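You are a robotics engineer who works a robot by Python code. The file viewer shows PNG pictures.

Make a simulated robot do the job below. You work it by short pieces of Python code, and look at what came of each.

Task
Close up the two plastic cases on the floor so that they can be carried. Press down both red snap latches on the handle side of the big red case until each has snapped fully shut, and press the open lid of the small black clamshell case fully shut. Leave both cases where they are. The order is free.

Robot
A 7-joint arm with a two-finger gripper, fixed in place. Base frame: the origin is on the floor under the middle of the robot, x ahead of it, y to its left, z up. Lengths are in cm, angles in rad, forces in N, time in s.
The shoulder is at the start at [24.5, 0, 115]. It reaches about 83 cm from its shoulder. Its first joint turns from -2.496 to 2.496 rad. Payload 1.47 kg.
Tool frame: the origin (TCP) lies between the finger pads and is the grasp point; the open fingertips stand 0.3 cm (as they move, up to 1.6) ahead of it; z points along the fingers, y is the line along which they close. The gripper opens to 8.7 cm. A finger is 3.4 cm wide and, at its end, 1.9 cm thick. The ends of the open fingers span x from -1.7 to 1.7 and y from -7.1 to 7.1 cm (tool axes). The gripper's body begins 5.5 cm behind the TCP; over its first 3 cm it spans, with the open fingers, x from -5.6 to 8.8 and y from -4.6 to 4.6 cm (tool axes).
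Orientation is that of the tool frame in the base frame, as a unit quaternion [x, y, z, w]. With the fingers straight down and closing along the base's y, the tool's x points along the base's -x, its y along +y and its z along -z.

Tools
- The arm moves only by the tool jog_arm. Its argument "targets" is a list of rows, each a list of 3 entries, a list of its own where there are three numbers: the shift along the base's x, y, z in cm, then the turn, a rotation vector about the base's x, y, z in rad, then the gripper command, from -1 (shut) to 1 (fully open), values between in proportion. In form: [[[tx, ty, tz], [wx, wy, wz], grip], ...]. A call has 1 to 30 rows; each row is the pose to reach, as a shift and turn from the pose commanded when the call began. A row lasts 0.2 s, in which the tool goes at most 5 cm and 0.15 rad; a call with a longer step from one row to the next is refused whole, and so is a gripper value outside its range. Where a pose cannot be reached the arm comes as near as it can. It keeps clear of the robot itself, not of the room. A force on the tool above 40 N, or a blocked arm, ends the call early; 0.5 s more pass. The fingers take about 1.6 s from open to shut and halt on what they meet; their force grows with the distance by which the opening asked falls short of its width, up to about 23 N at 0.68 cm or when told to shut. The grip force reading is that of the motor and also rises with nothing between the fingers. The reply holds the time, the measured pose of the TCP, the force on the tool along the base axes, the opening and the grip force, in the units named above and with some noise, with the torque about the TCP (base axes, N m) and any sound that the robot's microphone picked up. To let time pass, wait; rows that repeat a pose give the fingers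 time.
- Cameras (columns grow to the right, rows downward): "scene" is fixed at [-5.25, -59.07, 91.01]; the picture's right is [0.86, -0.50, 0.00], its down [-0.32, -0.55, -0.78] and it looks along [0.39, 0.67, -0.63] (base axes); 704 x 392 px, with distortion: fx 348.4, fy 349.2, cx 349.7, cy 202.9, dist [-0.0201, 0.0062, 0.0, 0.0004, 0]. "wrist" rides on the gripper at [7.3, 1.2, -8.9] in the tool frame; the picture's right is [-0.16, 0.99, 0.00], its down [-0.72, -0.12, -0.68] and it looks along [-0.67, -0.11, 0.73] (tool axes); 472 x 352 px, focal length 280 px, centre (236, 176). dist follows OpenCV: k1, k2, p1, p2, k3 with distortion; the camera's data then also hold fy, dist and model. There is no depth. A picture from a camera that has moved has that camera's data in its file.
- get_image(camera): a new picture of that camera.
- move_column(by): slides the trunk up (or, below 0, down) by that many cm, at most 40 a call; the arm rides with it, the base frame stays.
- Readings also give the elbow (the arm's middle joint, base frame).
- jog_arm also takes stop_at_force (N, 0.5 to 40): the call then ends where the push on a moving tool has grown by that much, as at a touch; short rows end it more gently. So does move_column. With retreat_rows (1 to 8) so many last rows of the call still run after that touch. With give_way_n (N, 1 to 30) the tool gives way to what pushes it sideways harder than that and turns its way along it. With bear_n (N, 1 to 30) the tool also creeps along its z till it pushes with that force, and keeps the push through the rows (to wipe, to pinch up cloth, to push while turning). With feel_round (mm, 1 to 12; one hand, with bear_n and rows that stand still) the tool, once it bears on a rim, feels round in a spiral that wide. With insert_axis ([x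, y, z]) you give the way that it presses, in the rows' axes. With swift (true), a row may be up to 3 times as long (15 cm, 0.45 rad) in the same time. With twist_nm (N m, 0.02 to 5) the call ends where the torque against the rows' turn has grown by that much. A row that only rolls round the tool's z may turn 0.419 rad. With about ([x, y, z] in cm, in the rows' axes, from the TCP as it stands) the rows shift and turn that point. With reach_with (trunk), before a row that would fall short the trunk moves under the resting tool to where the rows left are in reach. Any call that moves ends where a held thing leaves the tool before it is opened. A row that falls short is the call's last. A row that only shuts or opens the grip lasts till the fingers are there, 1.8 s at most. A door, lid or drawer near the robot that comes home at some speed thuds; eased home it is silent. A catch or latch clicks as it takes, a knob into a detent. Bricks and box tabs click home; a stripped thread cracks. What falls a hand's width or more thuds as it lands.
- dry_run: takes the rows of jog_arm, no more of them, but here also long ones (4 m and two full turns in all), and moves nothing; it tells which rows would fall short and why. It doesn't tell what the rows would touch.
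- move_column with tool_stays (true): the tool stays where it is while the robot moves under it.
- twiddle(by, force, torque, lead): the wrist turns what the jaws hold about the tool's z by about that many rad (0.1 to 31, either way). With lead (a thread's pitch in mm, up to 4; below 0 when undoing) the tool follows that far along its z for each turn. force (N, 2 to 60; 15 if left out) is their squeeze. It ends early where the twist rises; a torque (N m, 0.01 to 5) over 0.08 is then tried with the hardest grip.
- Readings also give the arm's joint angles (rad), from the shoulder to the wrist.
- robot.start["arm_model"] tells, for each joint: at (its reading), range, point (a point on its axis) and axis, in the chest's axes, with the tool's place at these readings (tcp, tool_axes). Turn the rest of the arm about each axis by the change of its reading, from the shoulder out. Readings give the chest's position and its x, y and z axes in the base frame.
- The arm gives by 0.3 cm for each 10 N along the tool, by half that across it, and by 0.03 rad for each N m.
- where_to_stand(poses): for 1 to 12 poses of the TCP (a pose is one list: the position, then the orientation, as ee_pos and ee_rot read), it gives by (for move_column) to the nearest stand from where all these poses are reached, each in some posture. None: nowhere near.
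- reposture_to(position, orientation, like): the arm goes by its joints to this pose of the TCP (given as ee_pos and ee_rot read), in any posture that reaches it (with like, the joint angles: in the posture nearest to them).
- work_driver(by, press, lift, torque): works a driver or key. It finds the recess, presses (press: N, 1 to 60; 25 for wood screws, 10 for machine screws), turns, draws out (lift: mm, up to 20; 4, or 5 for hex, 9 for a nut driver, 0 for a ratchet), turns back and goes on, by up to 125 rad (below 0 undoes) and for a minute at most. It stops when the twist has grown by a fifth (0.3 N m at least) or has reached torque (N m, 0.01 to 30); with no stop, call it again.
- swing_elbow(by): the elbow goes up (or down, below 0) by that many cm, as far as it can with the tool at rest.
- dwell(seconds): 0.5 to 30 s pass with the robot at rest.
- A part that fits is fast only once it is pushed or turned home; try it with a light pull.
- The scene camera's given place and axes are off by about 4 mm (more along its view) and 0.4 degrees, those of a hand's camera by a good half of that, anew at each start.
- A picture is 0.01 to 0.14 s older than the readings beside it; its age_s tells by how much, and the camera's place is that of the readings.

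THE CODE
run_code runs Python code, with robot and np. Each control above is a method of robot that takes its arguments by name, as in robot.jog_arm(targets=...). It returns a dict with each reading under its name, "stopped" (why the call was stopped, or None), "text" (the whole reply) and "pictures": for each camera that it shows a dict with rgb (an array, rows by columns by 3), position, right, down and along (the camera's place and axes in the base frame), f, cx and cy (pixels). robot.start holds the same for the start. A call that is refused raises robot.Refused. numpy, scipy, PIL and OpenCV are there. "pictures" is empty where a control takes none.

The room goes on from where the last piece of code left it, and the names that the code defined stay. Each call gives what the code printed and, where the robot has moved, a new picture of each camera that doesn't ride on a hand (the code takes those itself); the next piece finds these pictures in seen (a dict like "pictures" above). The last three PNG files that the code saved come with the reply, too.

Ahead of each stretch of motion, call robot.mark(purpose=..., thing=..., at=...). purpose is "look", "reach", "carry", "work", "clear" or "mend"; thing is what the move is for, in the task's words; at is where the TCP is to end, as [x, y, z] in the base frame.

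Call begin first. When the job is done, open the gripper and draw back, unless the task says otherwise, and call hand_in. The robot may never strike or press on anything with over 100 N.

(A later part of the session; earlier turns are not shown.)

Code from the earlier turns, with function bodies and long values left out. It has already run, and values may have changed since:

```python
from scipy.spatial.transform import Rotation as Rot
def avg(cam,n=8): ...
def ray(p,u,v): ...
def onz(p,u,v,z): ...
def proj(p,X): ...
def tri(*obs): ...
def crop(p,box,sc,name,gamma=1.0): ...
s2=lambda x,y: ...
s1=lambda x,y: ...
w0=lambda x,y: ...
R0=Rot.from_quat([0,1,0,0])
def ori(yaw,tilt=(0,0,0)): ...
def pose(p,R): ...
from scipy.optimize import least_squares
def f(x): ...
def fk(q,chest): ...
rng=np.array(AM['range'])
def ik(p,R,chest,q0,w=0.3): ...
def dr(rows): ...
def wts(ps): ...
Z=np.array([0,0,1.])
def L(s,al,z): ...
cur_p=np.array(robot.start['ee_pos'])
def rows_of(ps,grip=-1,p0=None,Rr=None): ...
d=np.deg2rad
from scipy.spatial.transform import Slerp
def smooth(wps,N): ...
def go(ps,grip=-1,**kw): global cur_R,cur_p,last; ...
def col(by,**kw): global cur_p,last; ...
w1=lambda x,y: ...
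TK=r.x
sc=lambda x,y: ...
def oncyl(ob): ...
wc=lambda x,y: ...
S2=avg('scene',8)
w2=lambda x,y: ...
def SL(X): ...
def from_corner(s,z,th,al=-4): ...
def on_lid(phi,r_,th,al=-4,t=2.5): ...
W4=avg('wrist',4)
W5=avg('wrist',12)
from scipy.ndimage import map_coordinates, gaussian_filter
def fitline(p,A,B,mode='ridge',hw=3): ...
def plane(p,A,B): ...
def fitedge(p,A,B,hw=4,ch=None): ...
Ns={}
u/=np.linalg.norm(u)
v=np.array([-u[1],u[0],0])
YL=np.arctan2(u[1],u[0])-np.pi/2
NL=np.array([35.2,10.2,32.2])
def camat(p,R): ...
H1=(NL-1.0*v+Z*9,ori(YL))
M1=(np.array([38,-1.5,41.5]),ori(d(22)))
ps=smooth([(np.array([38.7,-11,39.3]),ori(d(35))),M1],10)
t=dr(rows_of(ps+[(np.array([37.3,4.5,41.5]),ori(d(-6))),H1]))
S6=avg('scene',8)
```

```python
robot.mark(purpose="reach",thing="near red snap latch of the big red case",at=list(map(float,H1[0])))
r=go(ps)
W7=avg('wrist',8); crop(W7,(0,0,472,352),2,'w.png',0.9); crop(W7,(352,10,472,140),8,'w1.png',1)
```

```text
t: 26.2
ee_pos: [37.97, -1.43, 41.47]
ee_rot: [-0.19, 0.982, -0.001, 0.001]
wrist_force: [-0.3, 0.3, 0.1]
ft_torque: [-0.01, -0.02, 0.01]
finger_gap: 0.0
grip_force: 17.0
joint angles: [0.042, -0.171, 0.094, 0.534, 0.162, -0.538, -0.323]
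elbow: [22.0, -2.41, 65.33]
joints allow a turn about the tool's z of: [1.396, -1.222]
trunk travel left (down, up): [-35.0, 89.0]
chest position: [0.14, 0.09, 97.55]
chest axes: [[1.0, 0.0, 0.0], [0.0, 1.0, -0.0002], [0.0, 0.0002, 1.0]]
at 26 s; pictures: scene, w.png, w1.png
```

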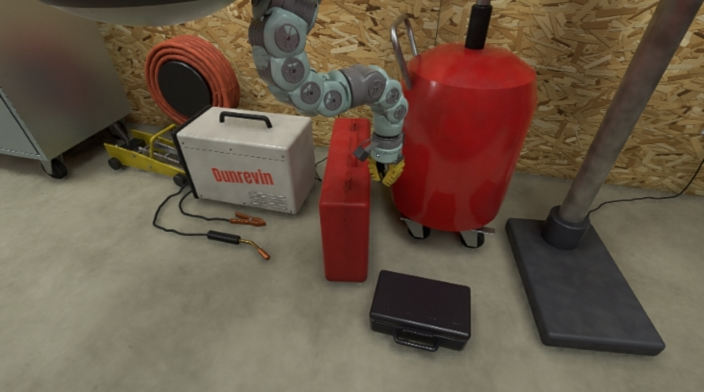

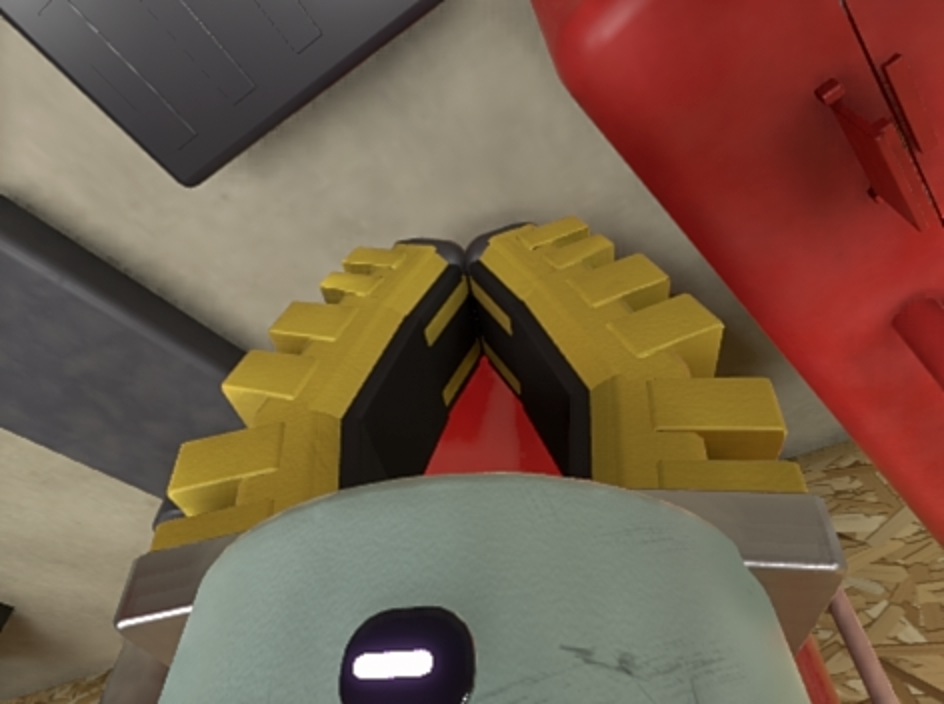

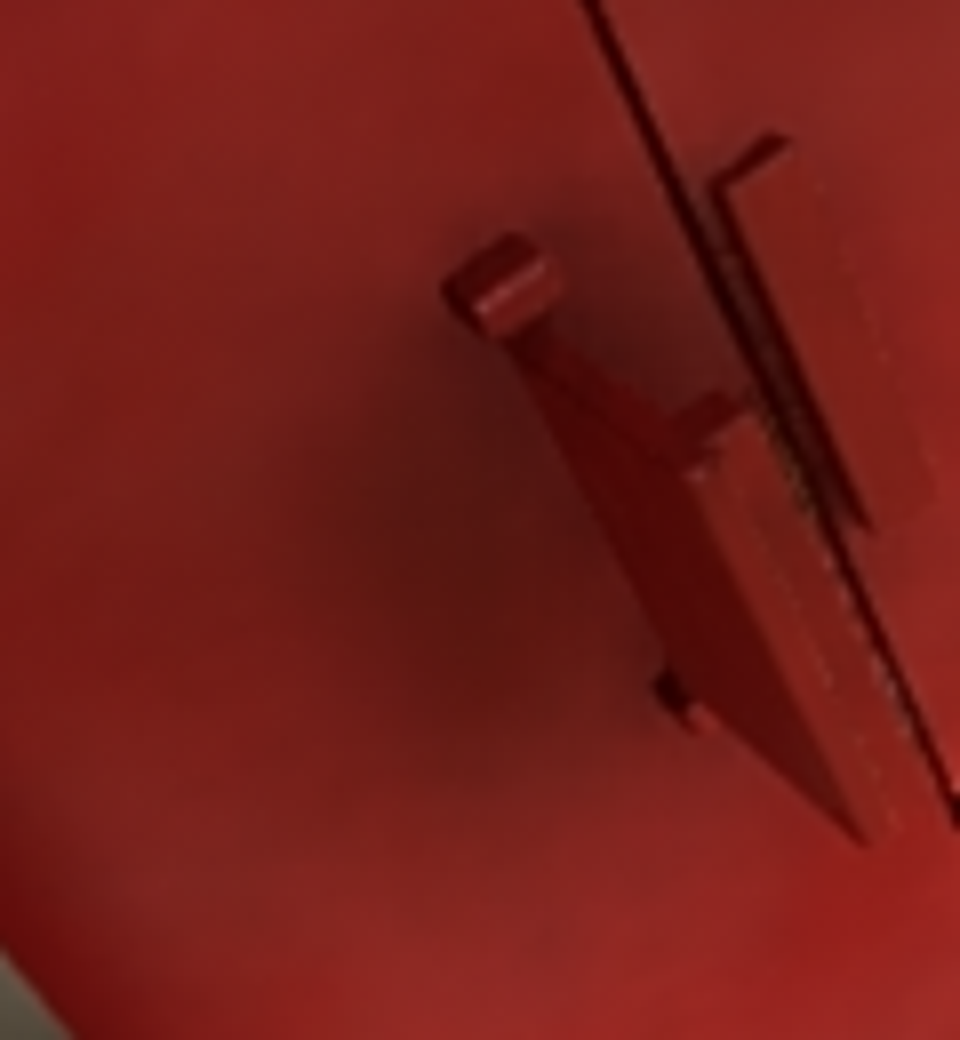

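```python
w7=lambda x,y:(W7,352+x/8,10+y/8)
print(tri(w7(490,270),s1(398,793)),tri(w7(695,470),s1(402,715)))
ps=smooth([(np.array([37.6,4.5,41.4]),ori(d(-6))),H1],10)
t=dr(rows_of(ps)); print(t)
if t.startswith('every'): r=go(ps)
W8=avg('wrist',8); crop(W8,(0,0,472,352),2,'w.png',0.9); crop(W8,(170,0,300,110),8,'w1.png',1)
```

```text
(array([34.07,  8.73, 32.11]), [0.11, 0.11]) (array([34.63,  9.65, 34.11]), [0.22, 0.22])
every row is in reach
t: 28.6
ee_pos: [36.25, 9.69, 41.2]
ee_rot: [0.283, 0.959, -0.002, 0.002]
wrist_force: [-0.3, 0.0, -0.3]
ft_torque: [0.01, 0.01, 0.02]
finger_gap: 0.0
grip_force: 16.8
joint angles: [-0.335, -0.157, -0.382, 0.497, -0.677, -0.471, 0.62]
elbow: [20.6, 9.45, 67.87]
joints allow a turn about the tool's z of: [0.698, -5.411]
trunk travel left (down, up): [-35.0, 89.0]
chest position: [0.15, 0.12, 97.55]
chest axes: [[1.0, 0.0, 0.0001], [0.0, 1.0, 0.0001], [-0.0001, -0.0001, 1.0]]
at 29 s; pictures: scene, w.png, w1.png
```

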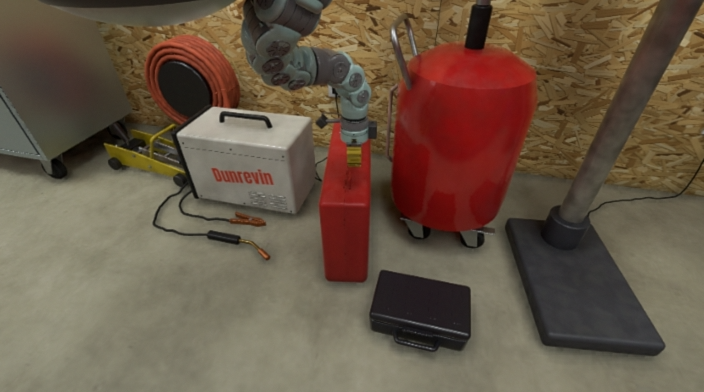

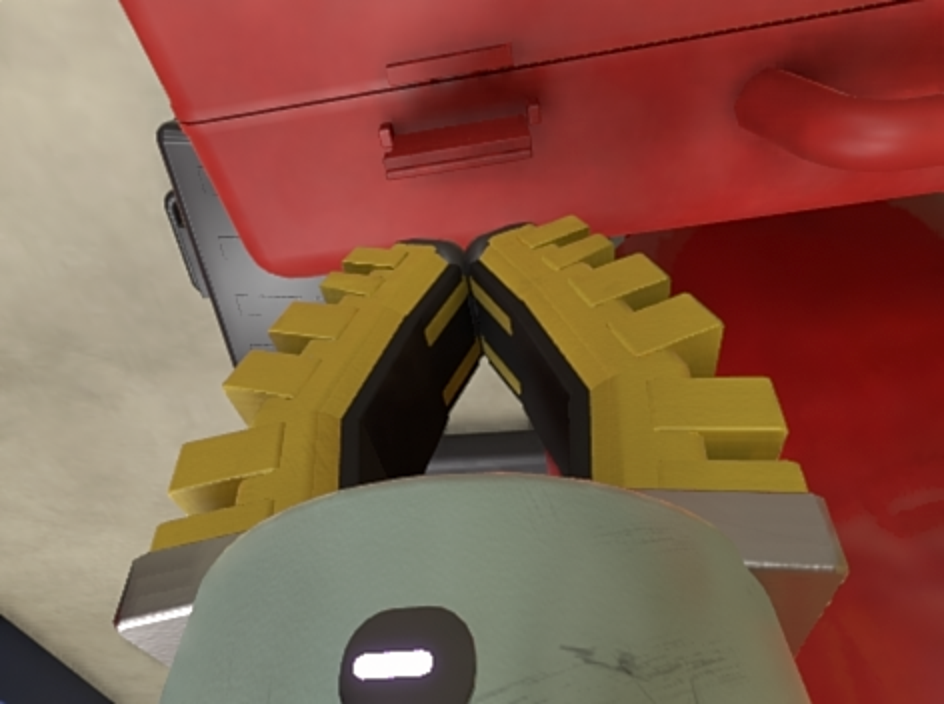

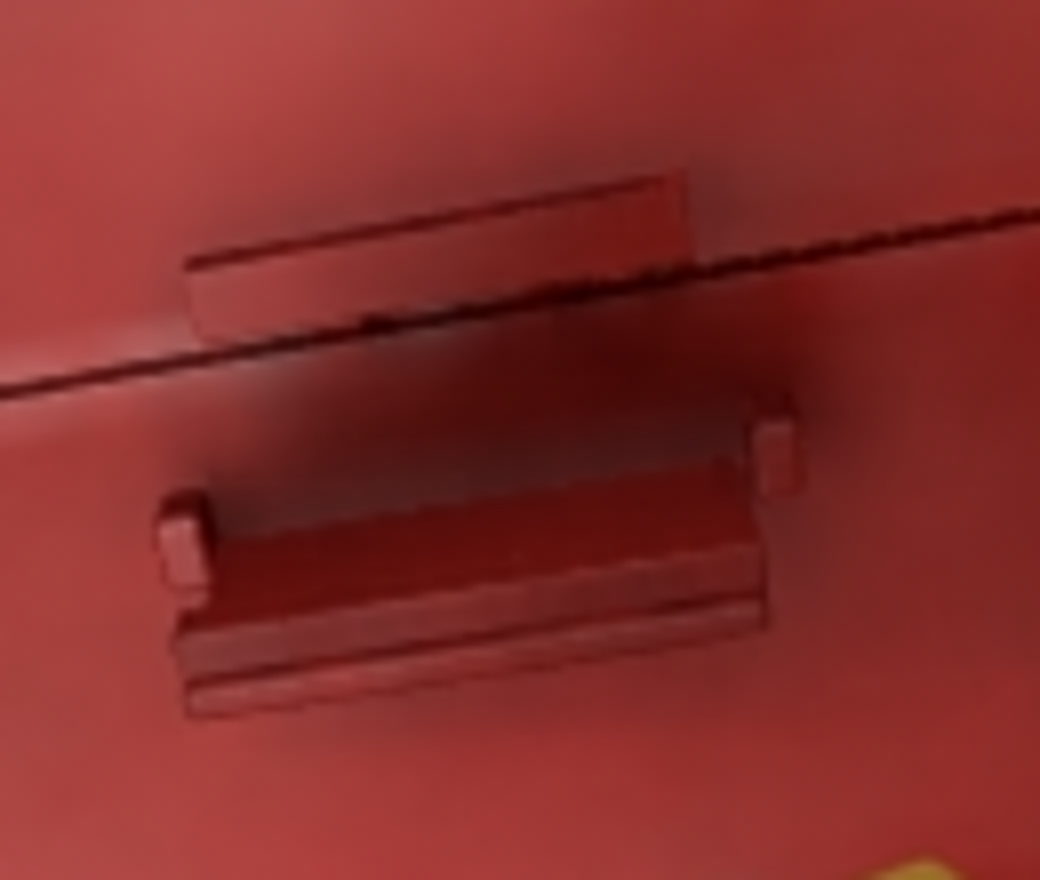

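```python
w8=lambda x,y:(W8,170+x/8,y/8)
def UV(X): X=np.array(X)-NL*[1,1,0]; return np.array([X@u,X@v,X[2]])
for nm,ob in dict(lug_near_top=(w7(520,298),w8(183,550)),lug_far_topback=(w7(700,730),w8(800,492)),top_near_back=(w7(693,475),w8(188,718)),top_far_back=(w7(868,850),w8(768,625)),hook_near=(w7(752,412),w8(174,634)),keeper_near_left=(w7(793,140),w8(186,272)),keeper_near_left_base=(w7(772,130),w8(186,260)),keeper_near_right=(w7(725,192),w8(200,345)),keeper_far_right=(w7(875,535),w8(692,262))).items():
    X,e=tri(*ob);print(nm,X,UV(X),e)
A=onz(W8,190/2,123/2,32);B=onz(W8,900/2,3/2,32);print(UV(A),UV(B),np.degrees(np.arctan2(*(B-A)[1::-1])))
# fingertip in tool frame
o,dd=ray(W8,465/2,252/2); Rm=Rot.from_quat(last['ee_rot']); o=Rm.inv().apply(o-np.array(last['ee_pos'])); dd=Rm.inv().apply(dd)
print([o+dd*(x-o[0])/dd[0] for x in (1.7,1.4,1.1)])
o,dd=ray(W8,430/2,238/2); o=Rm.inv().apply(o-np.array(last['ee_pos'])); dd=Rm.inv().apply(dd)
print([o+dd*(x-o[0])/dd[0] for x in (1.7,1.4,1.1)])
print(UV(cur_p),UV(last['ee_pos']))
```

```text
lug_near_top [33.87  8.29 33.45] [-2.33  0.08 33.45] [0.01, 0.01]
lug_far_topback [36.58 12.   33.41] [ 2.26 -0.18 33.41] [0.04, 0.04]
top_near_back [34.15  8.43 35.93] [-2.06 -0.08 35.93] [0.01, 0.01]
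top_far_back [36.29 11.72 35.83] [ 1.87 -0.09 35.83] [0.01, 0.01]
hook_near [33.75  8.7  35.69] [-2.05  0.4  35.69] [0.0, 0.0]
keeper_near_left [32.59  9.66 33.15] [-1.87  1.9  33.15] [0.01, 0.01]
keeper_near_left_base [32.58  9.65 32.91] [-1.88  1.9  32.91] [0.0, 0.0]
keeper_near_right [32.98  9.39 33.21] [-1.89  1.42 33.21] [0.01, 0.01]
keeper_far_right [34.9  12.36 33.17] [ 1.65  1.42 33.17] [0.03, 0.03]
[-8.75  0.99 32.  ] [12.54  0.97 32.  ] 57.09049794005177
[array([1.7 , 0.11, 0.22]), array([1.4 , 0.06, 0.69]), array([1.1 , 0.  , 1.17])]
[array([ 1.7 , -0.61,  0.91]), array([ 1.4 , -0.71,  1.42]), array([ 1.1 , -0.8 ,  1.93])]
[-0.  -1.  41.2] [ 0.14 -1.16 41.2 ]
at 29 s; pictures: none, as the robot has not moved
```

```python
RL=ori(YL); N0=NL*[1,1,0]-0.15*u
def K(vv,z,base=None): return ((N0 if base is None else base)+vv*v+z*Z,RL)
robot.mark(purpose="reach",thing="near red snap latch of the big red case",at=list(map(float,K(-2.4,36.1)[0])))
ps=smooth([K(-2.4,38.4),K(-2.4,36.1)],6)
push=[K(x,36.05) for x in np.arange(-2.0,1.61,0.4)]
t=dr(rows_of(ps+push+[K(2,33.5)])); print(t)
if t.startswith('every'):
    r=go(ps)
    robot.mark(purpose="work",thing="near red snap latch of the big red case",at=list(map(float,K(2,34.7)[0])))
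    if r['stopped'] is None: r=go(push,stop_at_force=4.5)
print(UV(r['ee_pos']))
W9=avg('wrist',6); crop(W9,(120,20,350,190),4,'w.png',0.9)
S9=avg('scene',8); crop(S9,(300,130,400,290),6,'s1.png',0.8)
```

```text
every row is in reach
t: 30.2
ee_pos: [37.13, 8.71, 36.17]
ee_rot: [0.283, 0.959, -0.002, 0.001]
wrist_force: [-0.2, -0.9, -0.1]
ft_torque: [-0.02, 0.0, 0.03]
finger_gap: 0.0
grip_force: 16.5
joint angles: [-0.091, -0.129, -0.26, 0.407, -0.513, -0.41, 0.634]
elbow: [22.83, 8.17, 64.82]
joints allow a turn about the tool's z of: [1.047, -5.934]
trunk travel left (down, up): [-35.0, 89.0]
chest position: [0.15, 0.1, 97.55]
chest axes: [[1.0, 0.0, 0.0001], [0.0, 1.0, -0.0001], [-0.0001, 0.0001, 1.0]]
t: 32.6
ee_pos: [33.82, 10.95, 35.9]
ee_rot: [0.283, 0.959, -0.002, 0.001]
wrist_force: [-0.4, 0.0, 0.1]
ft_torque: [-0.02, -0.02, -0.02]
finger_gap: 0.0
grip_force: 16.9
joint angles: [-0.154, -0.155, -0.323, 0.403, -0.639, -0.379, 0.7]
elbow: [20.34, 9.48, 66.14]
joints allow a turn about the tool's z of: [0.349, -5.934]
trunk travel left (down, up): [-35.0, 89.0]
chest position: [0.13, 0.11, 97.55]
chest axes: [[1.0, 0.0, -0.0001], [0.0, 1.0, 0.0], [0.0001, 0.0, 1.0]]
[-0.12  1.57 35.9 ]
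at 33 s; pictures: scene, w.png, s1.png
```

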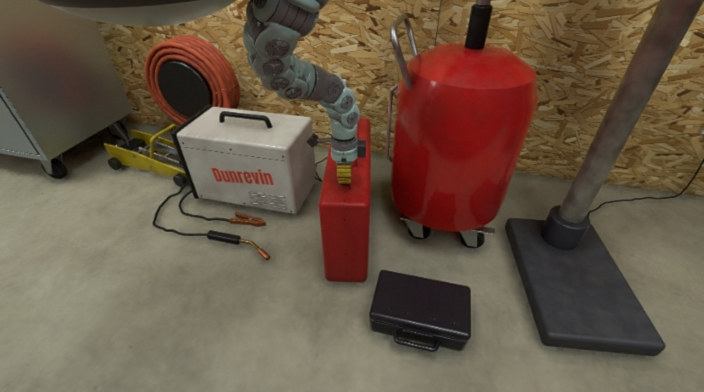

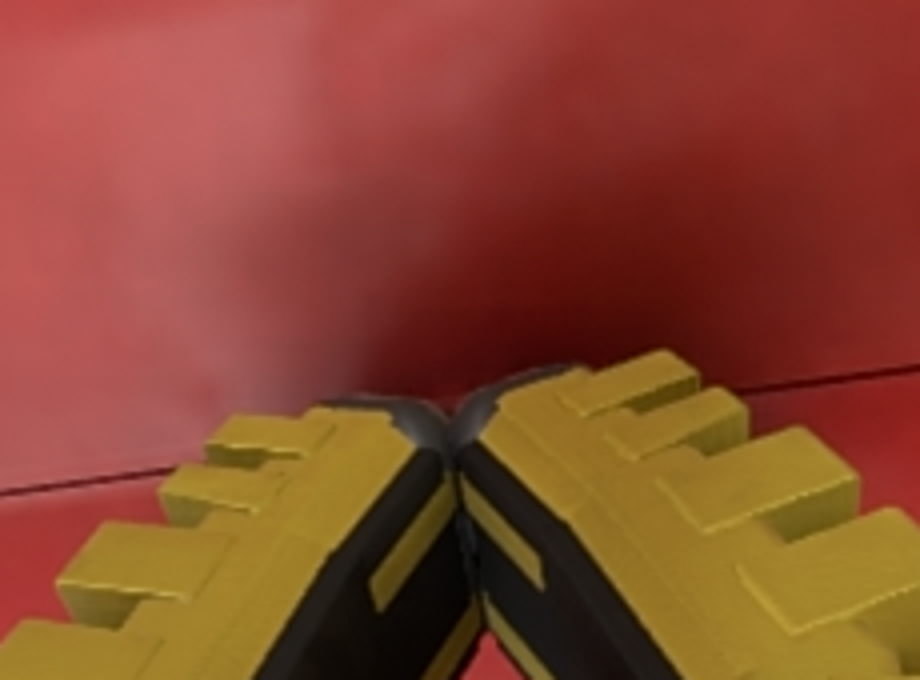

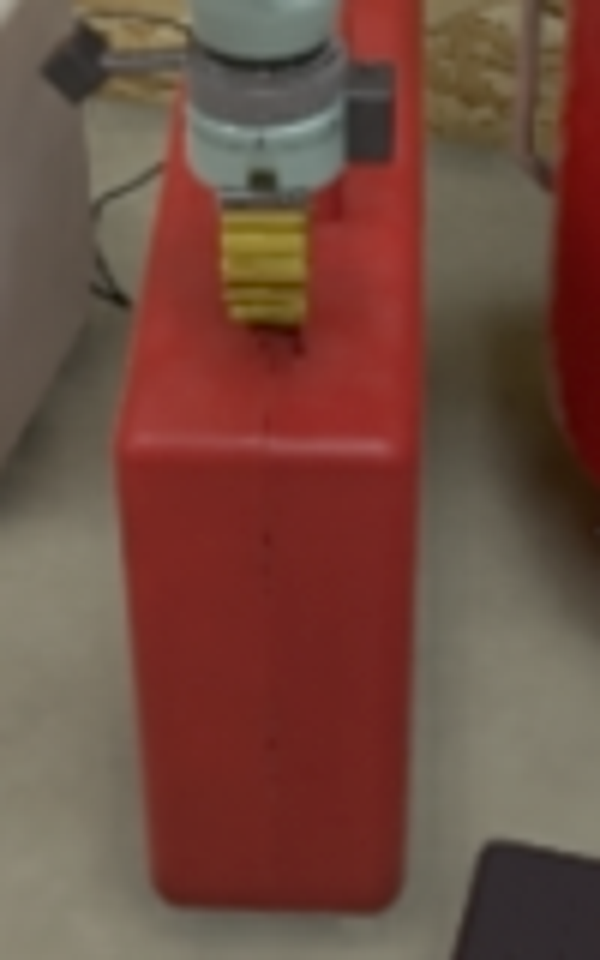

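```python
zs=np.arange(35.85,33.3,-0.2)
r=go([K(min(2.1,1.6+0.1*(i+1)),z) for i,z in enumerate(zs)],stop_at_force=25)
print(UV(r['ee_pos']))
W10=avg('wrist',6); crop(W10,(120,20,350,190),4,'w.png',0.8)
S10=avg('scene',8); crop(S10,(315,160,375,210),14,'s1.png',0.8)
```

```text
t: 35.3
ee_pos: [33.34, 11.3, 34.9]
ee_rot: [0.283, 0.959, -0.001, 0.0]
wrist_force: [-2.5, -0.4, 5.2]
ft_torque: [0.0, -0.08, 0.01]
finger_gap: 0.0
grip_force: 18.0
joint angles: [-0.127, -0.152, -0.312, 0.382, -0.641, -0.361, 0.73]
elbow: [20.22, 9.68, 65.6]
joints allow a turn about the tool's z of: [0.524, -5.76]
trunk travel left (down, up): [-35.1, 88.9]
chest position: [0.14, 0.11, 97.54]
chest axes: [[1.0, 0.0, 0.0], [0.0, 1.0, 0.0001], [0.0, -0.0001, 1.0]]
heard: click
stopped in row 11: the force on the tool changed by as much as was asked; the commanded pose now lies on the row's line, as far along as the tool got
[-0.09  2.16 34.9 ]
at 35 s; pictures: scene, w.png, s1.png
```

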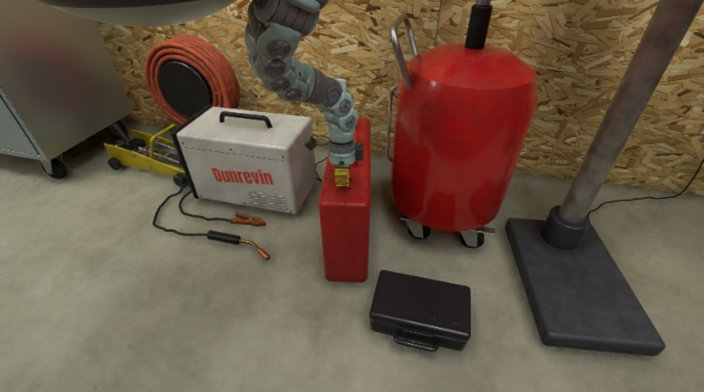

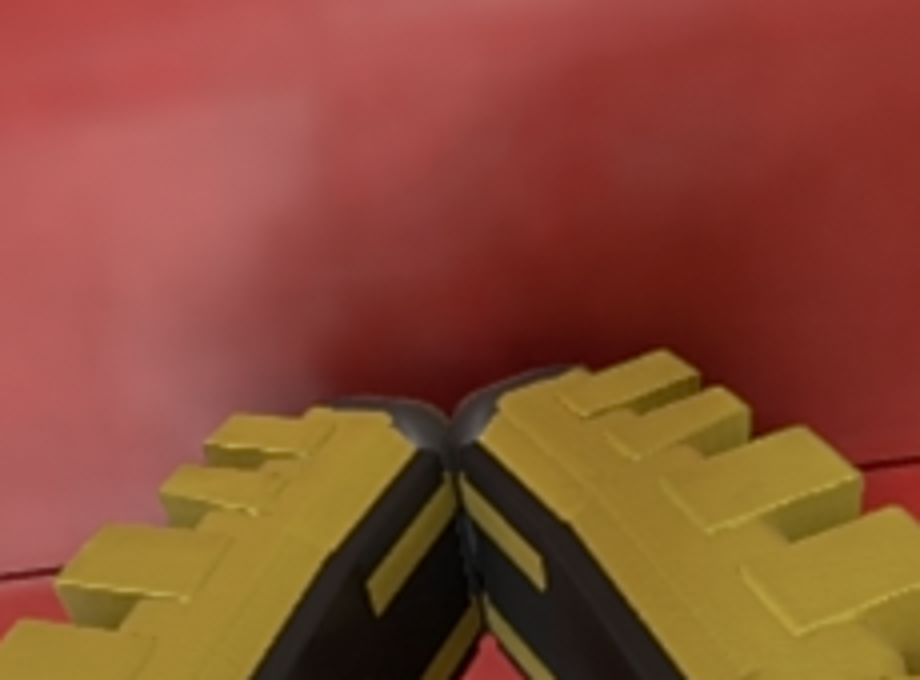

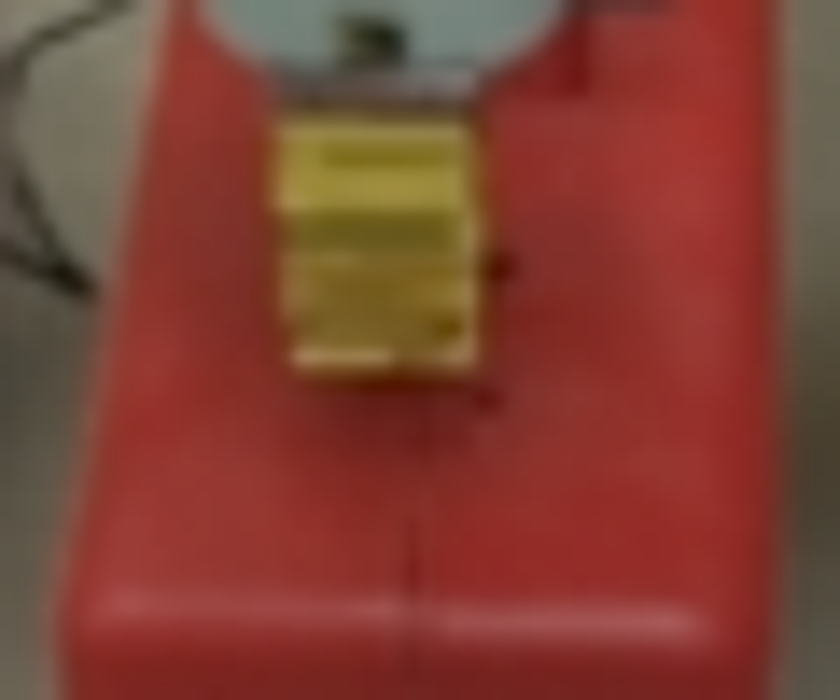

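```python
print('far lugs',UV(onz(*wc(367,455),33.15)),UV(onz(*wc(313,603),33.15)),'top',UV(onz(*wc(412,595),35.88)),UV(onz(*wc(365,715),35.88)))
print('handle',UV(onz(*wc(500,360),36.5)),UV(onz(*wc(410,190),32.9)),UV(onz(W8,775/2,105/2,32.9)))
F0=N0+33.0*u; print(F0)
def KU(uu,vv,z): return (N0+uu*u+vv*v+z*Z,RL)
first=[KU(0.5,2,37.5),KU(7,1.5,41.5)]
for um in (18,20,22,24,26): print(um,dr(rows_of(first+[KU(um,1,42.5)])))
for tr in (18,20,22,24,26,28):
    print(tr,dr(rows_of(first+[KU(21,1,42.5),KU(21,1,42.5+tr-6),KU(33,-1,42+tr-6),KU(33,-2.5,36+tr),KU(33,2,36+tr),KU(33,2,33.3+tr)])))
```

```text
far lugs [31.23 -0.54 33.15] [35.61 -0.62 33.15] top [31.3  -0.71 35.88] [35.02 -0.72 35.88]
handle [24.3  -1.13 36.5 ] [24.85 -1.04 32.9 ] [ 9.26 -0.98 32.9 ]
[53.03 37.79  0.  ]
18 every row is in reach
20 every row is in reach
22 every row is in reach
24 every row is in reach
26 every row is in reach
18 would fall short: row 6, 8 (row 6: the arm can't take that pose from this posture; short by 1.5 cm and 0.0 rad; the last pose is in reach with the trunk moved by -5.0 cm; with reach_with the robot looks for a place from which the rows are in reach)
20 every row is in reach
22 every row is in reach
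24 every row is in reach
26 every row is in reach
28 would fall short: row 4 (row 4: joint 3, 6 at its end (1 is at the shoulder); short by 1.1 cm and 0.0 rad; another posture of the arm reaches the last pose; with reach_with the robot looks for a place from which the rows are in reach)
at 35 s; pictures: scene
```

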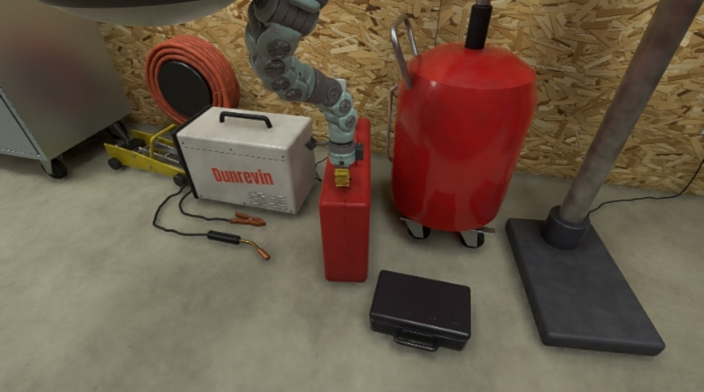

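```python
s3=lambda x,y:(S2,280+x/3,y/3)
o1,d1=ray(*w1(1035,762));_,d2=ray(*w1(1125,878)); Nn=np.cross(d1,d2)
o,dd=ray(*s3(341,92)); T1=o+dd*((o1-o)@Nn)/(dd@Nn); T2=onz(*s3(375,47),T1[2]+1)
print('bar top',T1,UV(T1),T2,UV(T2),'far leg',UV(onz(*s3(410,175),59)),'tank',UV([TK[0],TK[1],0]))
robot.mark(purpose="clear",thing="near red snap latch of the big red case",at=list(map(float,KU(7,1.5,41.5)[0])))
r=go(smooth([KU(0.4,2.1,37.3),KU(2.8,1.9,40.2),KU(7,1.5,41.5)],7))
W11=avg('wrist',8); crop(W11,(0,0,472,352),2,'w.png',0.9);crop(W11,(50,50,200,170),7,'w1.png',0.9)
```

```text
bar top [46.5  10.09 71.48] [ 6.04 -9.55 71.48] [55.27 17.56 72.48] [ 17.07 -12.86  72.48] far leg [ 27.95 -18.47  59.  ] tank [ 21.14 -32.91   0.  ]
t: 37.3
ee_pos: [37.63, 16.59, 41.44]
ee_rot: [0.283, 0.959, -0.001, 0.002]
wrist_force: [-0.1, -0.2, 0.4]
ft_torque: [0.01, 0.01, -0.01]
finger_gap: 0.0
grip_force: 16.9
joint angles: [-0.326, -0.101, -0.468, 0.421, -0.915, -0.443, 0.808]
elbow: [22.92, 13.48, 68.93]
joints allow a turn about the tool's z of: [2.269, -5.411]
trunk travel left (down, up): [-35.1, 88.9]
chest position: [0.13, 0.1, 97.55]
chest axes: [[1.0, 0.0, -0.0001], [0.0, 1.0, -0.0001], [0.0001, 0.0001, 1.0]]
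at 37 s; pictures: scene, w.png, w1.png
```

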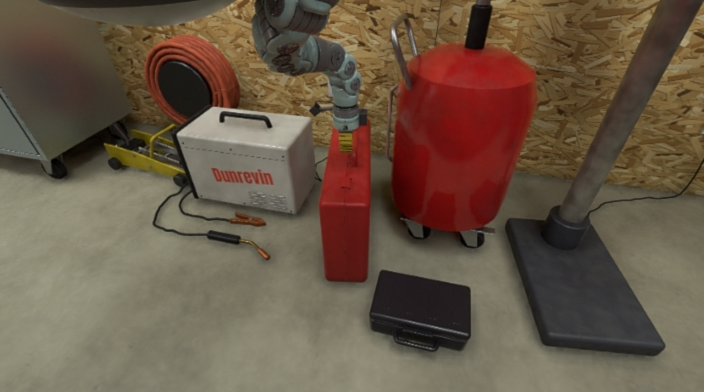

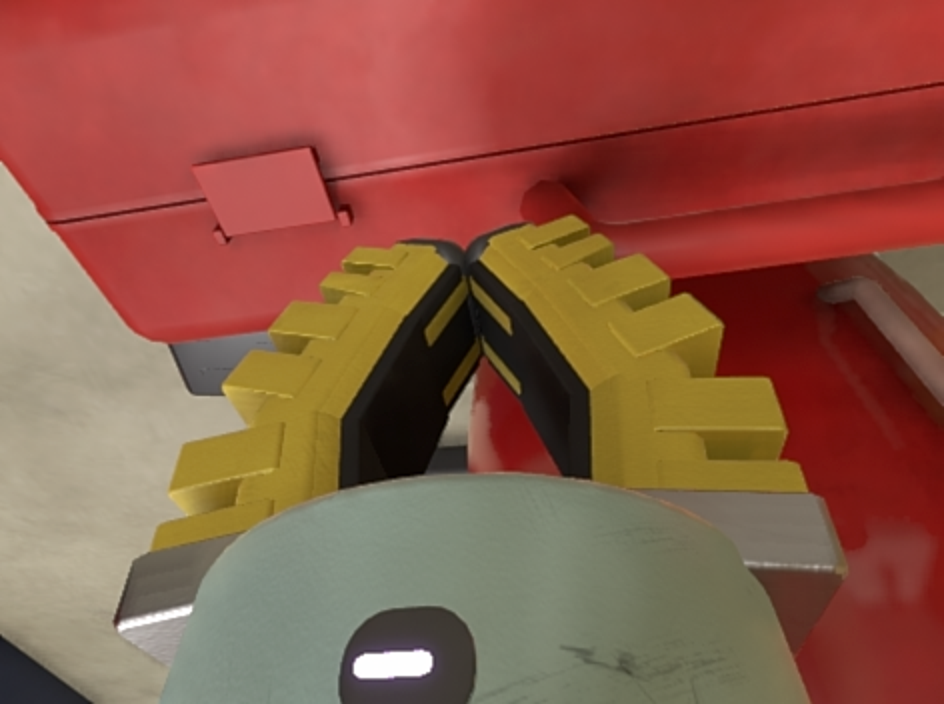

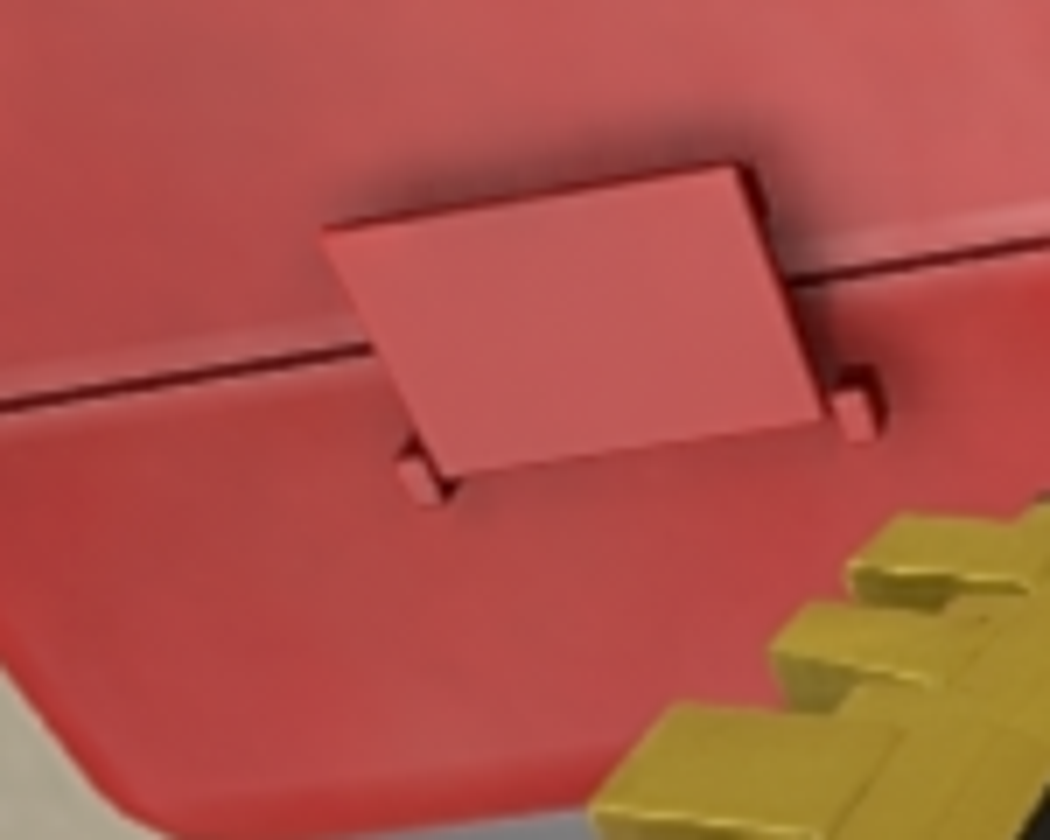

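```python
w11=lambda x,y:(W11,50+x/7,50+y/7)
print([UV(onz(*w11(*q_),33.5)) for q_ in [(322,237),(440,478),(733,167),(825,417)]])
for A,B in [((322,237),(440,478)),((733,167),(825,417))]:
    Np=plane(W11,w11(*A)[1:],w11(*B)[1:]); print('latch angle',np.degrees(np.arctan(-(Np@v)/Np[2])))
robot.mark(purpose="reach",thing="far red snap latch of the big red case",at=list(map(float,KU(33.2,-2.6,36.1)[0])))
ps=smooth([KU(24,1.5,42)],9); t=dr(rows_of(ps)); print(t)
if t.startswith('every'):
    r=go(ps)
    W12=avg('wrist',8); crop(W12,(0,0,472,352),2,'w.png',0.9);crop(W12,(340,10,472,130),8,'w1.png',0.9)
```

```text
[array([-1.98,  2.51, 33.5 ]), array([-2.06, -0.01, 33.5 ]), array([ 1.92,  2.55, 33.5 ]), array([ 1.93,  0.04, 33.5 ])]
latch angle -3.2903977016859263
latch angle 0.3969029039368354
every row is in reach
t: 39.5
ee_pos: [46.96, 30.9, 42.02]
ee_rot: [0.282, 0.959, 0.001, 0.002]
wrist_force: [-0.5, -0.5, 0.1]
ft_torque: [0.01, 0.0, -0.01]
finger_gap: 0.0
grip_force: 16.7
joint angles: [-0.36, 0.283, -0.312, 0.009, -0.469, -0.344, 1.682]
elbow: [40.71, 19.45, 73.46]
joints allow a turn about the tool's z of: [1.396, -4.712]
trunk travel left (down, up): [-35.1, 88.9]
chest position: [0.16, 0.12, 97.59]
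chest axes: [[1.0, 0.0, 0.0002], [0.0, 1.0, 0.0001], [-0.0002, -0.0001, 1.0]]
at 39 s; pictures: scene, w.png, w1.png
```

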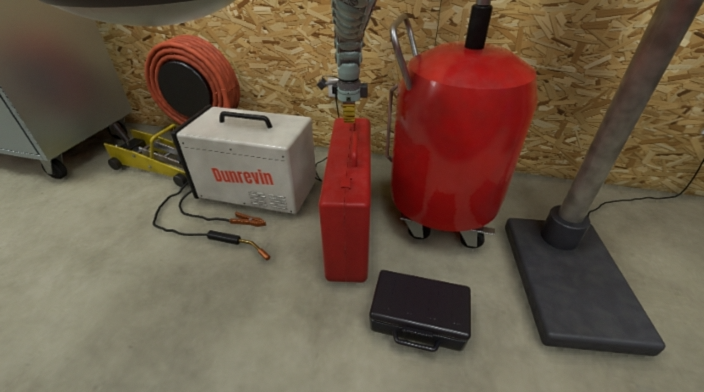

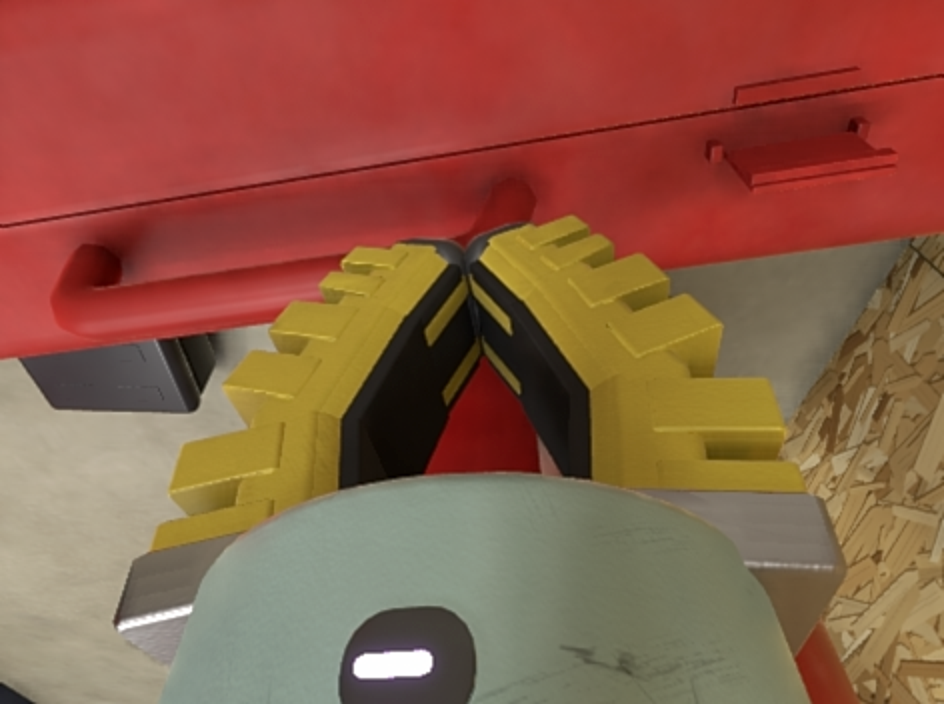

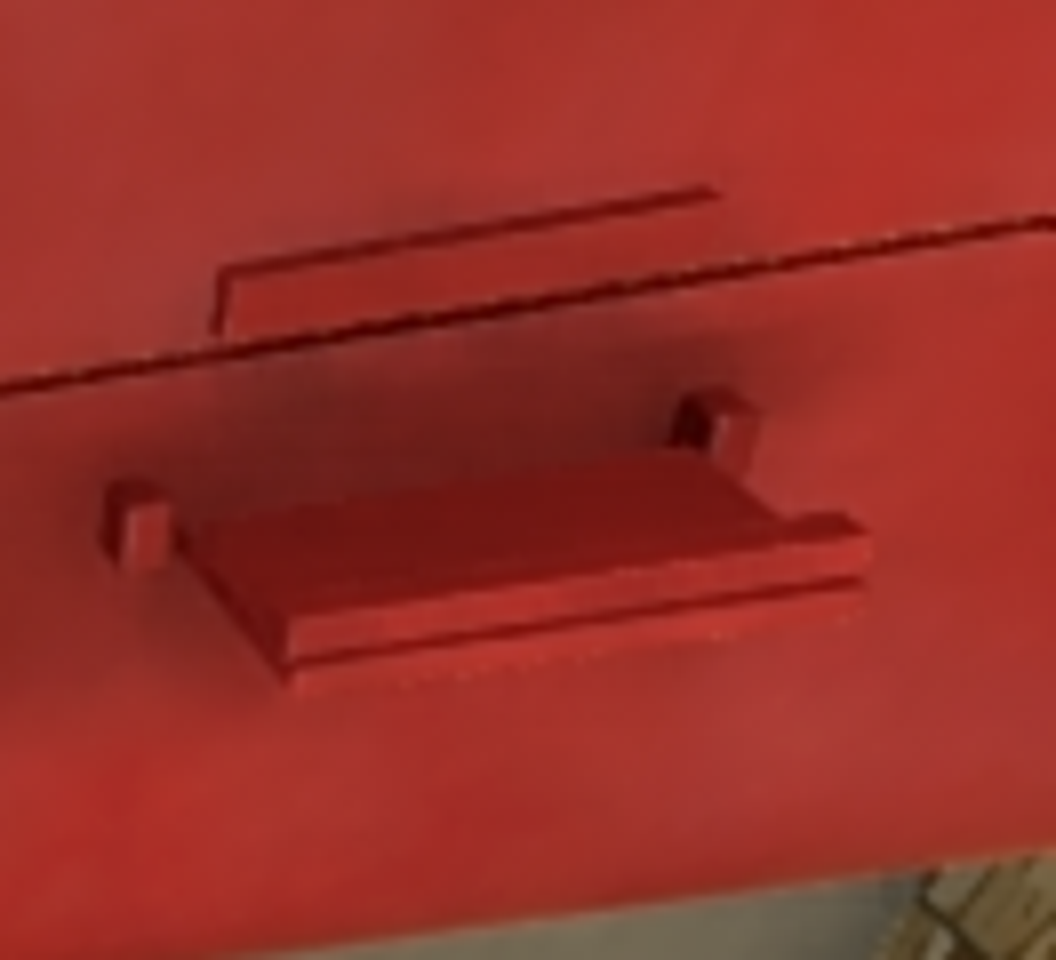

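```python
w12=lambda x,y:(W12,340+x/8,10+y/8)
print('lugs',UV(onz(*w12(148,537),33.45)),UV(onz(*w12(737,443),33.45)),'top',UV(onz(*w12(293,698),35.88)),UV(onz(*w12(860,612),35.88)))
for ob in [(w12(293,698),wc(412,595)),(w12(860,612),wc(365,715)),(w12(148,537),wc(370,472))]:
    X,e=tri(*ob);print(UV(X),e)
for tr in (15,16,17,18):
    print(tr,dr(rows_of([KU(24,1.5,42+tr),KU(33.6,-2.6,42+tr),KU(33.6,2,42+tr),KU(33.6,2,39.3+tr)])))
r=col(-17,tool_stays=True)
print(UV(r['elbow']),UV(r['ee_pos']))
```

```text
lugs [31.67  0.07 33.45] [36.13  0.12 33.45] top [31.96 -0.13 35.88] [35.83 -0.09 35.88]
[32.17 -0.4  35.4 ] [0.01, 0.01]
[36.18 -0.37 35.32] [0.05, 0.05]
[31.93 -0.26 32.97] [0.1, 0.1]
15 would fall short: row 4 (row 4: the arm can't take that pose from this posture; short by 0.9 cm and 0.0 rad; the last pose is in reach with the trunk moved by -5.0 cm; with reach_with the robot looks for a place from which the rows are in reach)
16 every row is in reach
17 every row is in reach
18 every row is in reach
t: 45.3
ee_pos: [46.93, 30.93, 42.06]
ee_rot: [0.282, 0.959, 0.002, 0.001]
wrist_force: [-0.3, 0.5, 0.5]
ft_torque: [0.0, -0.01, -0.01]
finger_gap: 0.0
grip_force: 16.9
joint angles: [-0.145, 0.593, -0.635, -0.232, 0.302, -0.241, 1.752]
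elbow: [43.01, 22.1, 76.05]
out of reach, approached as far as the arm can: row 1
trunk travel left (down, up): [-22.3, 101.7]
chest position: [-0.05, 0.01, 85.05]
chest axes: [[1.0, 0.0, 0.0], [0.0, 1.0, 0.0], [0.0, 0.0, 1.0]]
[14.23 -0.1  76.05] [23.78  1.4  42.06]
at 45 s; pictures: scene
```

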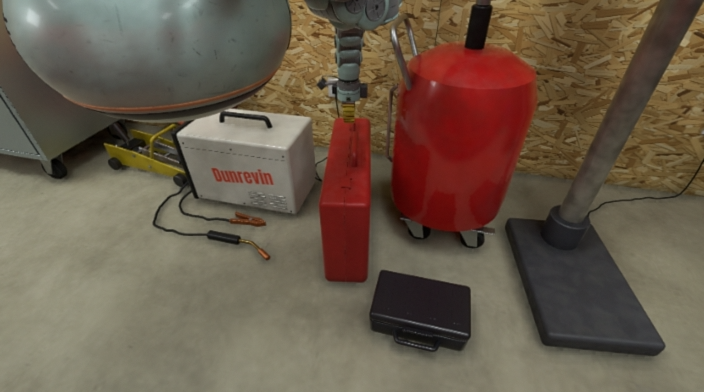

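```python
D=[([0.806,-0.182,0.284,0.623,0.499,-0.613,-0.344],[34.86,-8.84,56.17],[19.73,-3.26,77.45],[0.02,0.06,106.36]),
([0.36,-0.061,0.265,0.499,0.836,-0.506,-0.911],[49.75,-4.65,56.28],[27.83,-9.02,76.08],[0.01,0.06,106.36]),
([0.124,-0.033,0.197,0.438,0.679,-0.461,-0.853],[53.01,-1.21,24.39],[31.0,-6.99,46.02],[0.11,-0.11,77.48]),
([0.443,-0.082,0.37,0.506,0.84,-0.524,-0.918],[43.6,-10.43,20.71],[24.8,-10.73,43.48],[-0.04,0,72.45]),
([0.201,-0.009,0.356,0.241,0.822,-0.367,-1.419],[38.26,-21.55,10.6],[27.55,-13.66,40.88],[-0.02,0.01,72.45]),
([0.042,-0.171,0.094,0.534,0.162,-0.538,-0.323],[37.97,-1.43,41.47],[22.0,-2.41,65.33],[0.14,0.09,97.55]),
([-0.335,-0.157,-0.382,0.497,-0.677,-0.471,0.62],[36.25,9.69,41.2],[20.6,9.45,67.87],[0.15,0.12,97.55]),
([-0.326,-0.101,-0.468,0.421,-0.915,-0.443,0.808],[37.63,16.59,41.44],[22.92,13.48,68.93],[0.13,0.1,97.55]),
([-0.36,0.283,-0.312,0.009,-0.469,-0.344,1.682],[46.96,30.9,42.02],[40.71,19.45,73.46],[0.16,0.12,97.59]),
([-0.145,0.593,-0.635,-0.232,0.302,-0.241,1.752],[46.93,30.93,42.06],[43.01,22.1,76.05],[-0.05,0.01,85.05])]
def fk2(q,chest,l):
    seq=[('z',-q[0],l[0]),('y',-q[1],l[1]),('y',-q[1],l[1]),('y',-q[1],l[2]),('x',-q[2],l[3]),('x',-q[2],l[4]),('y',-q[3],l[5]),('y',-q[3],l[5]),('y',-q[3],l[5]),('y',-q[3],l[6]/2),('z',-q[4],l[6]/2),('y',-q[5],l[7]),('y',-q[5],l[7]),('y',-q[5],l[8]/2),('z',-q[6],l[8]/2)]
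    p=np.array(chest)+[24.5,0,8.5]; R=Rot.identity(); P=[p]
    for ax,an,ln in seq:
        R=R*Rot.from_euler(ax,an); p=p+R.apply([0,0,-ln]); P.append(p)
    return np.array(P),R*R0
for ei in (7,8,9):
    def ff(l): return np.concatenate([np.r_[fk2(q_,c,l)[0][-1]-t_,fk2(q_,c,l)[0][ei]-e_] for q_,t_,e_,c in D]+[0.02*(l-l0)])
    l0=np.array([12,5,5,5,5,4.5,8,4.5,14.]); rr=least_squares(ff,l0); print(ei,rr.x,np.abs(rr.fun).max())
    if ei==7 or np.abs(rr.fun).max()<bestE: bestE=np.abs(rr.fun).max(); LL=rr.x; EI=ei
P,Rq=fk2(D[-1][0],D[-1][3],LL); print(P,Rq.as_quat())
S13=avg('scene',8); crop(S13,(290,0,450,110),7,'s1.png',0.8)
crop(S6,(380,5,440,95),10,'s2.png',0.9)
```

```text
7 [ 14.1    5.43 -13.43  32.22 -10.48   6.27   7.45   3.65  13.84] 7.158164771266335
8 [ 9.62  4.47  1.23 11.96 -3.67  7.52 12.61 -2.05 24.43] 2.5696334784605135
9 [ 8.52  4.82  3.4   6.63  3.81  4.61  9.24  4.96 17.91] 0.37280771724233475
[[24.45  0.01 93.55]
 [24.45  0.01 85.03]
 [27.12  0.4  81.03]
 [31.54  1.05 79.22]
 [34.84  1.53 79.92]
 [39.43  6.17 81.03]
 [40.    9.93 81.26]
 [40.89 14.4  80.5 ]
 [41.92 18.53 78.73]
 [43.05 22.11 76.05]
 [44.22 24.95 72.61]
 [45.39 27.79 69.16]
 [46.27 29.94 64.77]
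 [46.73 31.06 59.96]
 [46.74 31.11 51.01]
 [46.76 31.15 42.05]] [0.28 0.96 0.   0.  ]
at 45 s; pictures: s1.png, s2.png
```

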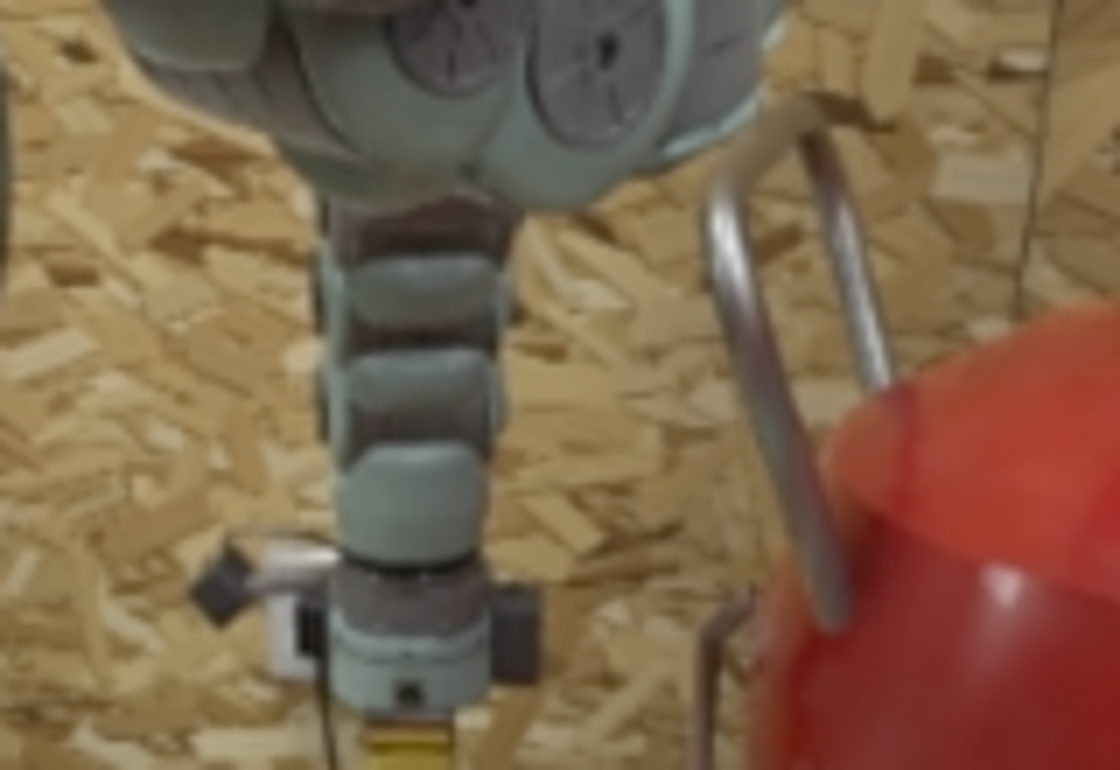

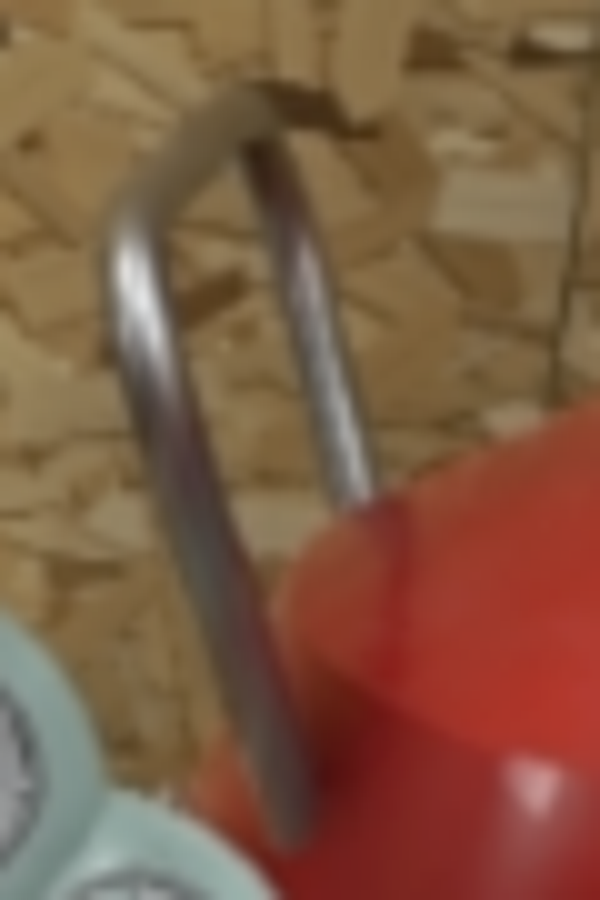

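```python
bar=np.vstack([np.linspace([55.8,13.5,55.3],[49.8,14.1,68.5],15),np.linspace([49.8,14.1,68.5],[60,26,68.5],15),np.linspace([60,26,68.5],[65,24,56],15)])
def clear(P):
    Q=np.vstack([np.linspace(P[i],P[i+1],5) for i in range(len(P)-1)]); return np.linalg.norm(Q[:,None]-bar[None],axis=2).min()
def sim(q,wps,wt):
    q=np.array(q); p0,Rr=fk2(q,[0,0,85.05],LL); p0=p0[-1]; c0=85.05
    for p,R,cz in wps:
        sl=Slerp([0,1],Rot.concatenate([Rr,R]))
        for t in np.linspace(0,1,7)[1:]:
            pt=p0*(1-t)+p*t; c=c0*(1-t)+cz*t; q0=np.clip(q,rng[:,0]+1e-3,rng[:,1]-1e-3)
            def g(x):
                P,Rq=fk2(x,[0,0,c],LL); return np.r_[P[-1]-pt,30*(Rq*sl(t).inv()).as_rotvec(),0.3*(x-q0)*wt]
            q=least_squares(g,q0,bounds=(rng[:,0],rng[:,1])).x
        P,_=fk2(q,[0,0,cz],LL); print('  ',UV(P[-1]),q,'clear %.1f'%clear(P),'elbow',UV(P[9])); p0,Rr,c0=p,R,cz
for lean,zt,by in ((0,46,10),(12,42,6)):
    Rf=Rot.from_rotvec(-v*d(lean))*RL; print(lean,Rf.apply([0,0,1])@u)
    pts=[(KU(34.05,-2.6,zt)[0],Rf,85.05),(KU(34.05,-2.6,zt-by)[0],Rf,85.05-by),(KU(34.05,2,zt-by)[0],Rf,85.05-by),(KU(34.05,2,33.3)[0],Rf,85.05-by)]
    print(dr(rows_of([(p+Z*(85.05-c),R) for p,R,c in pts])))
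    sim(D[-1][0],pts,np.ones(7))
```

```text
0 0.0
would fall short: row 4 (row 4: the arm can't take that pose from this posture; short by 0.8 cm and 0.0 rad; another posture of the arm reaches the last pose; with reach_with the robot looks for a place from which the rows are in reach)
   [33.83 -2.59 46.02] [-0.82  0.46 -0.04  0.01 -0.01 -0.47  1.47] clear 10.6 elbow [18.49 -0.96 72.69]
   [33.85 -2.59 36.02] [-0.87  0.46  0.    0.01  0.   -0.47  1.45] clear 11.3 elbow [18.53 -0.67 62.66]
   [33.9  2.  36. ] [-0.93  0.5  -0.03 -0.05 -0.   -0.42  1.56] clear 12.7 elbow [19.3   2.21 64.42]
   [33.5   2.01 33.45] [-0.97  0.44  0.    0.01  0.   -0.45  1.54] clear 14.1 elbow [18.21  2.47 60.85]
12 0.20791169081775931
every row is in reach
   [33.9 -2.6 42. ] [-0.36  0.48 -0.33 -0.11 -0.11 -0.28  1.65] clear 8.1 elbow [16.48 -3.46 72.16]
   [33.9 -2.6 36. ] [-0.36  0.48 -0.33 -0.11 -0.11 -0.28  1.65] clear 6.4 elbow [16.48 -3.46 66.15]
   [33.9  2.  36. ] [-0.43  0.49 -0.36 -0.12 -0.14 -0.27  1.79] clear 8.8 elbow [16.87 -0.32 66.42]
   [33.9  2.  33.3] [-0.51  0.43 -0.29 -0.07 -0.21 -0.29  1.75] clear 9.7 elbow [16.31  0.05 63.07]
at 45 s; pictures: scene
```

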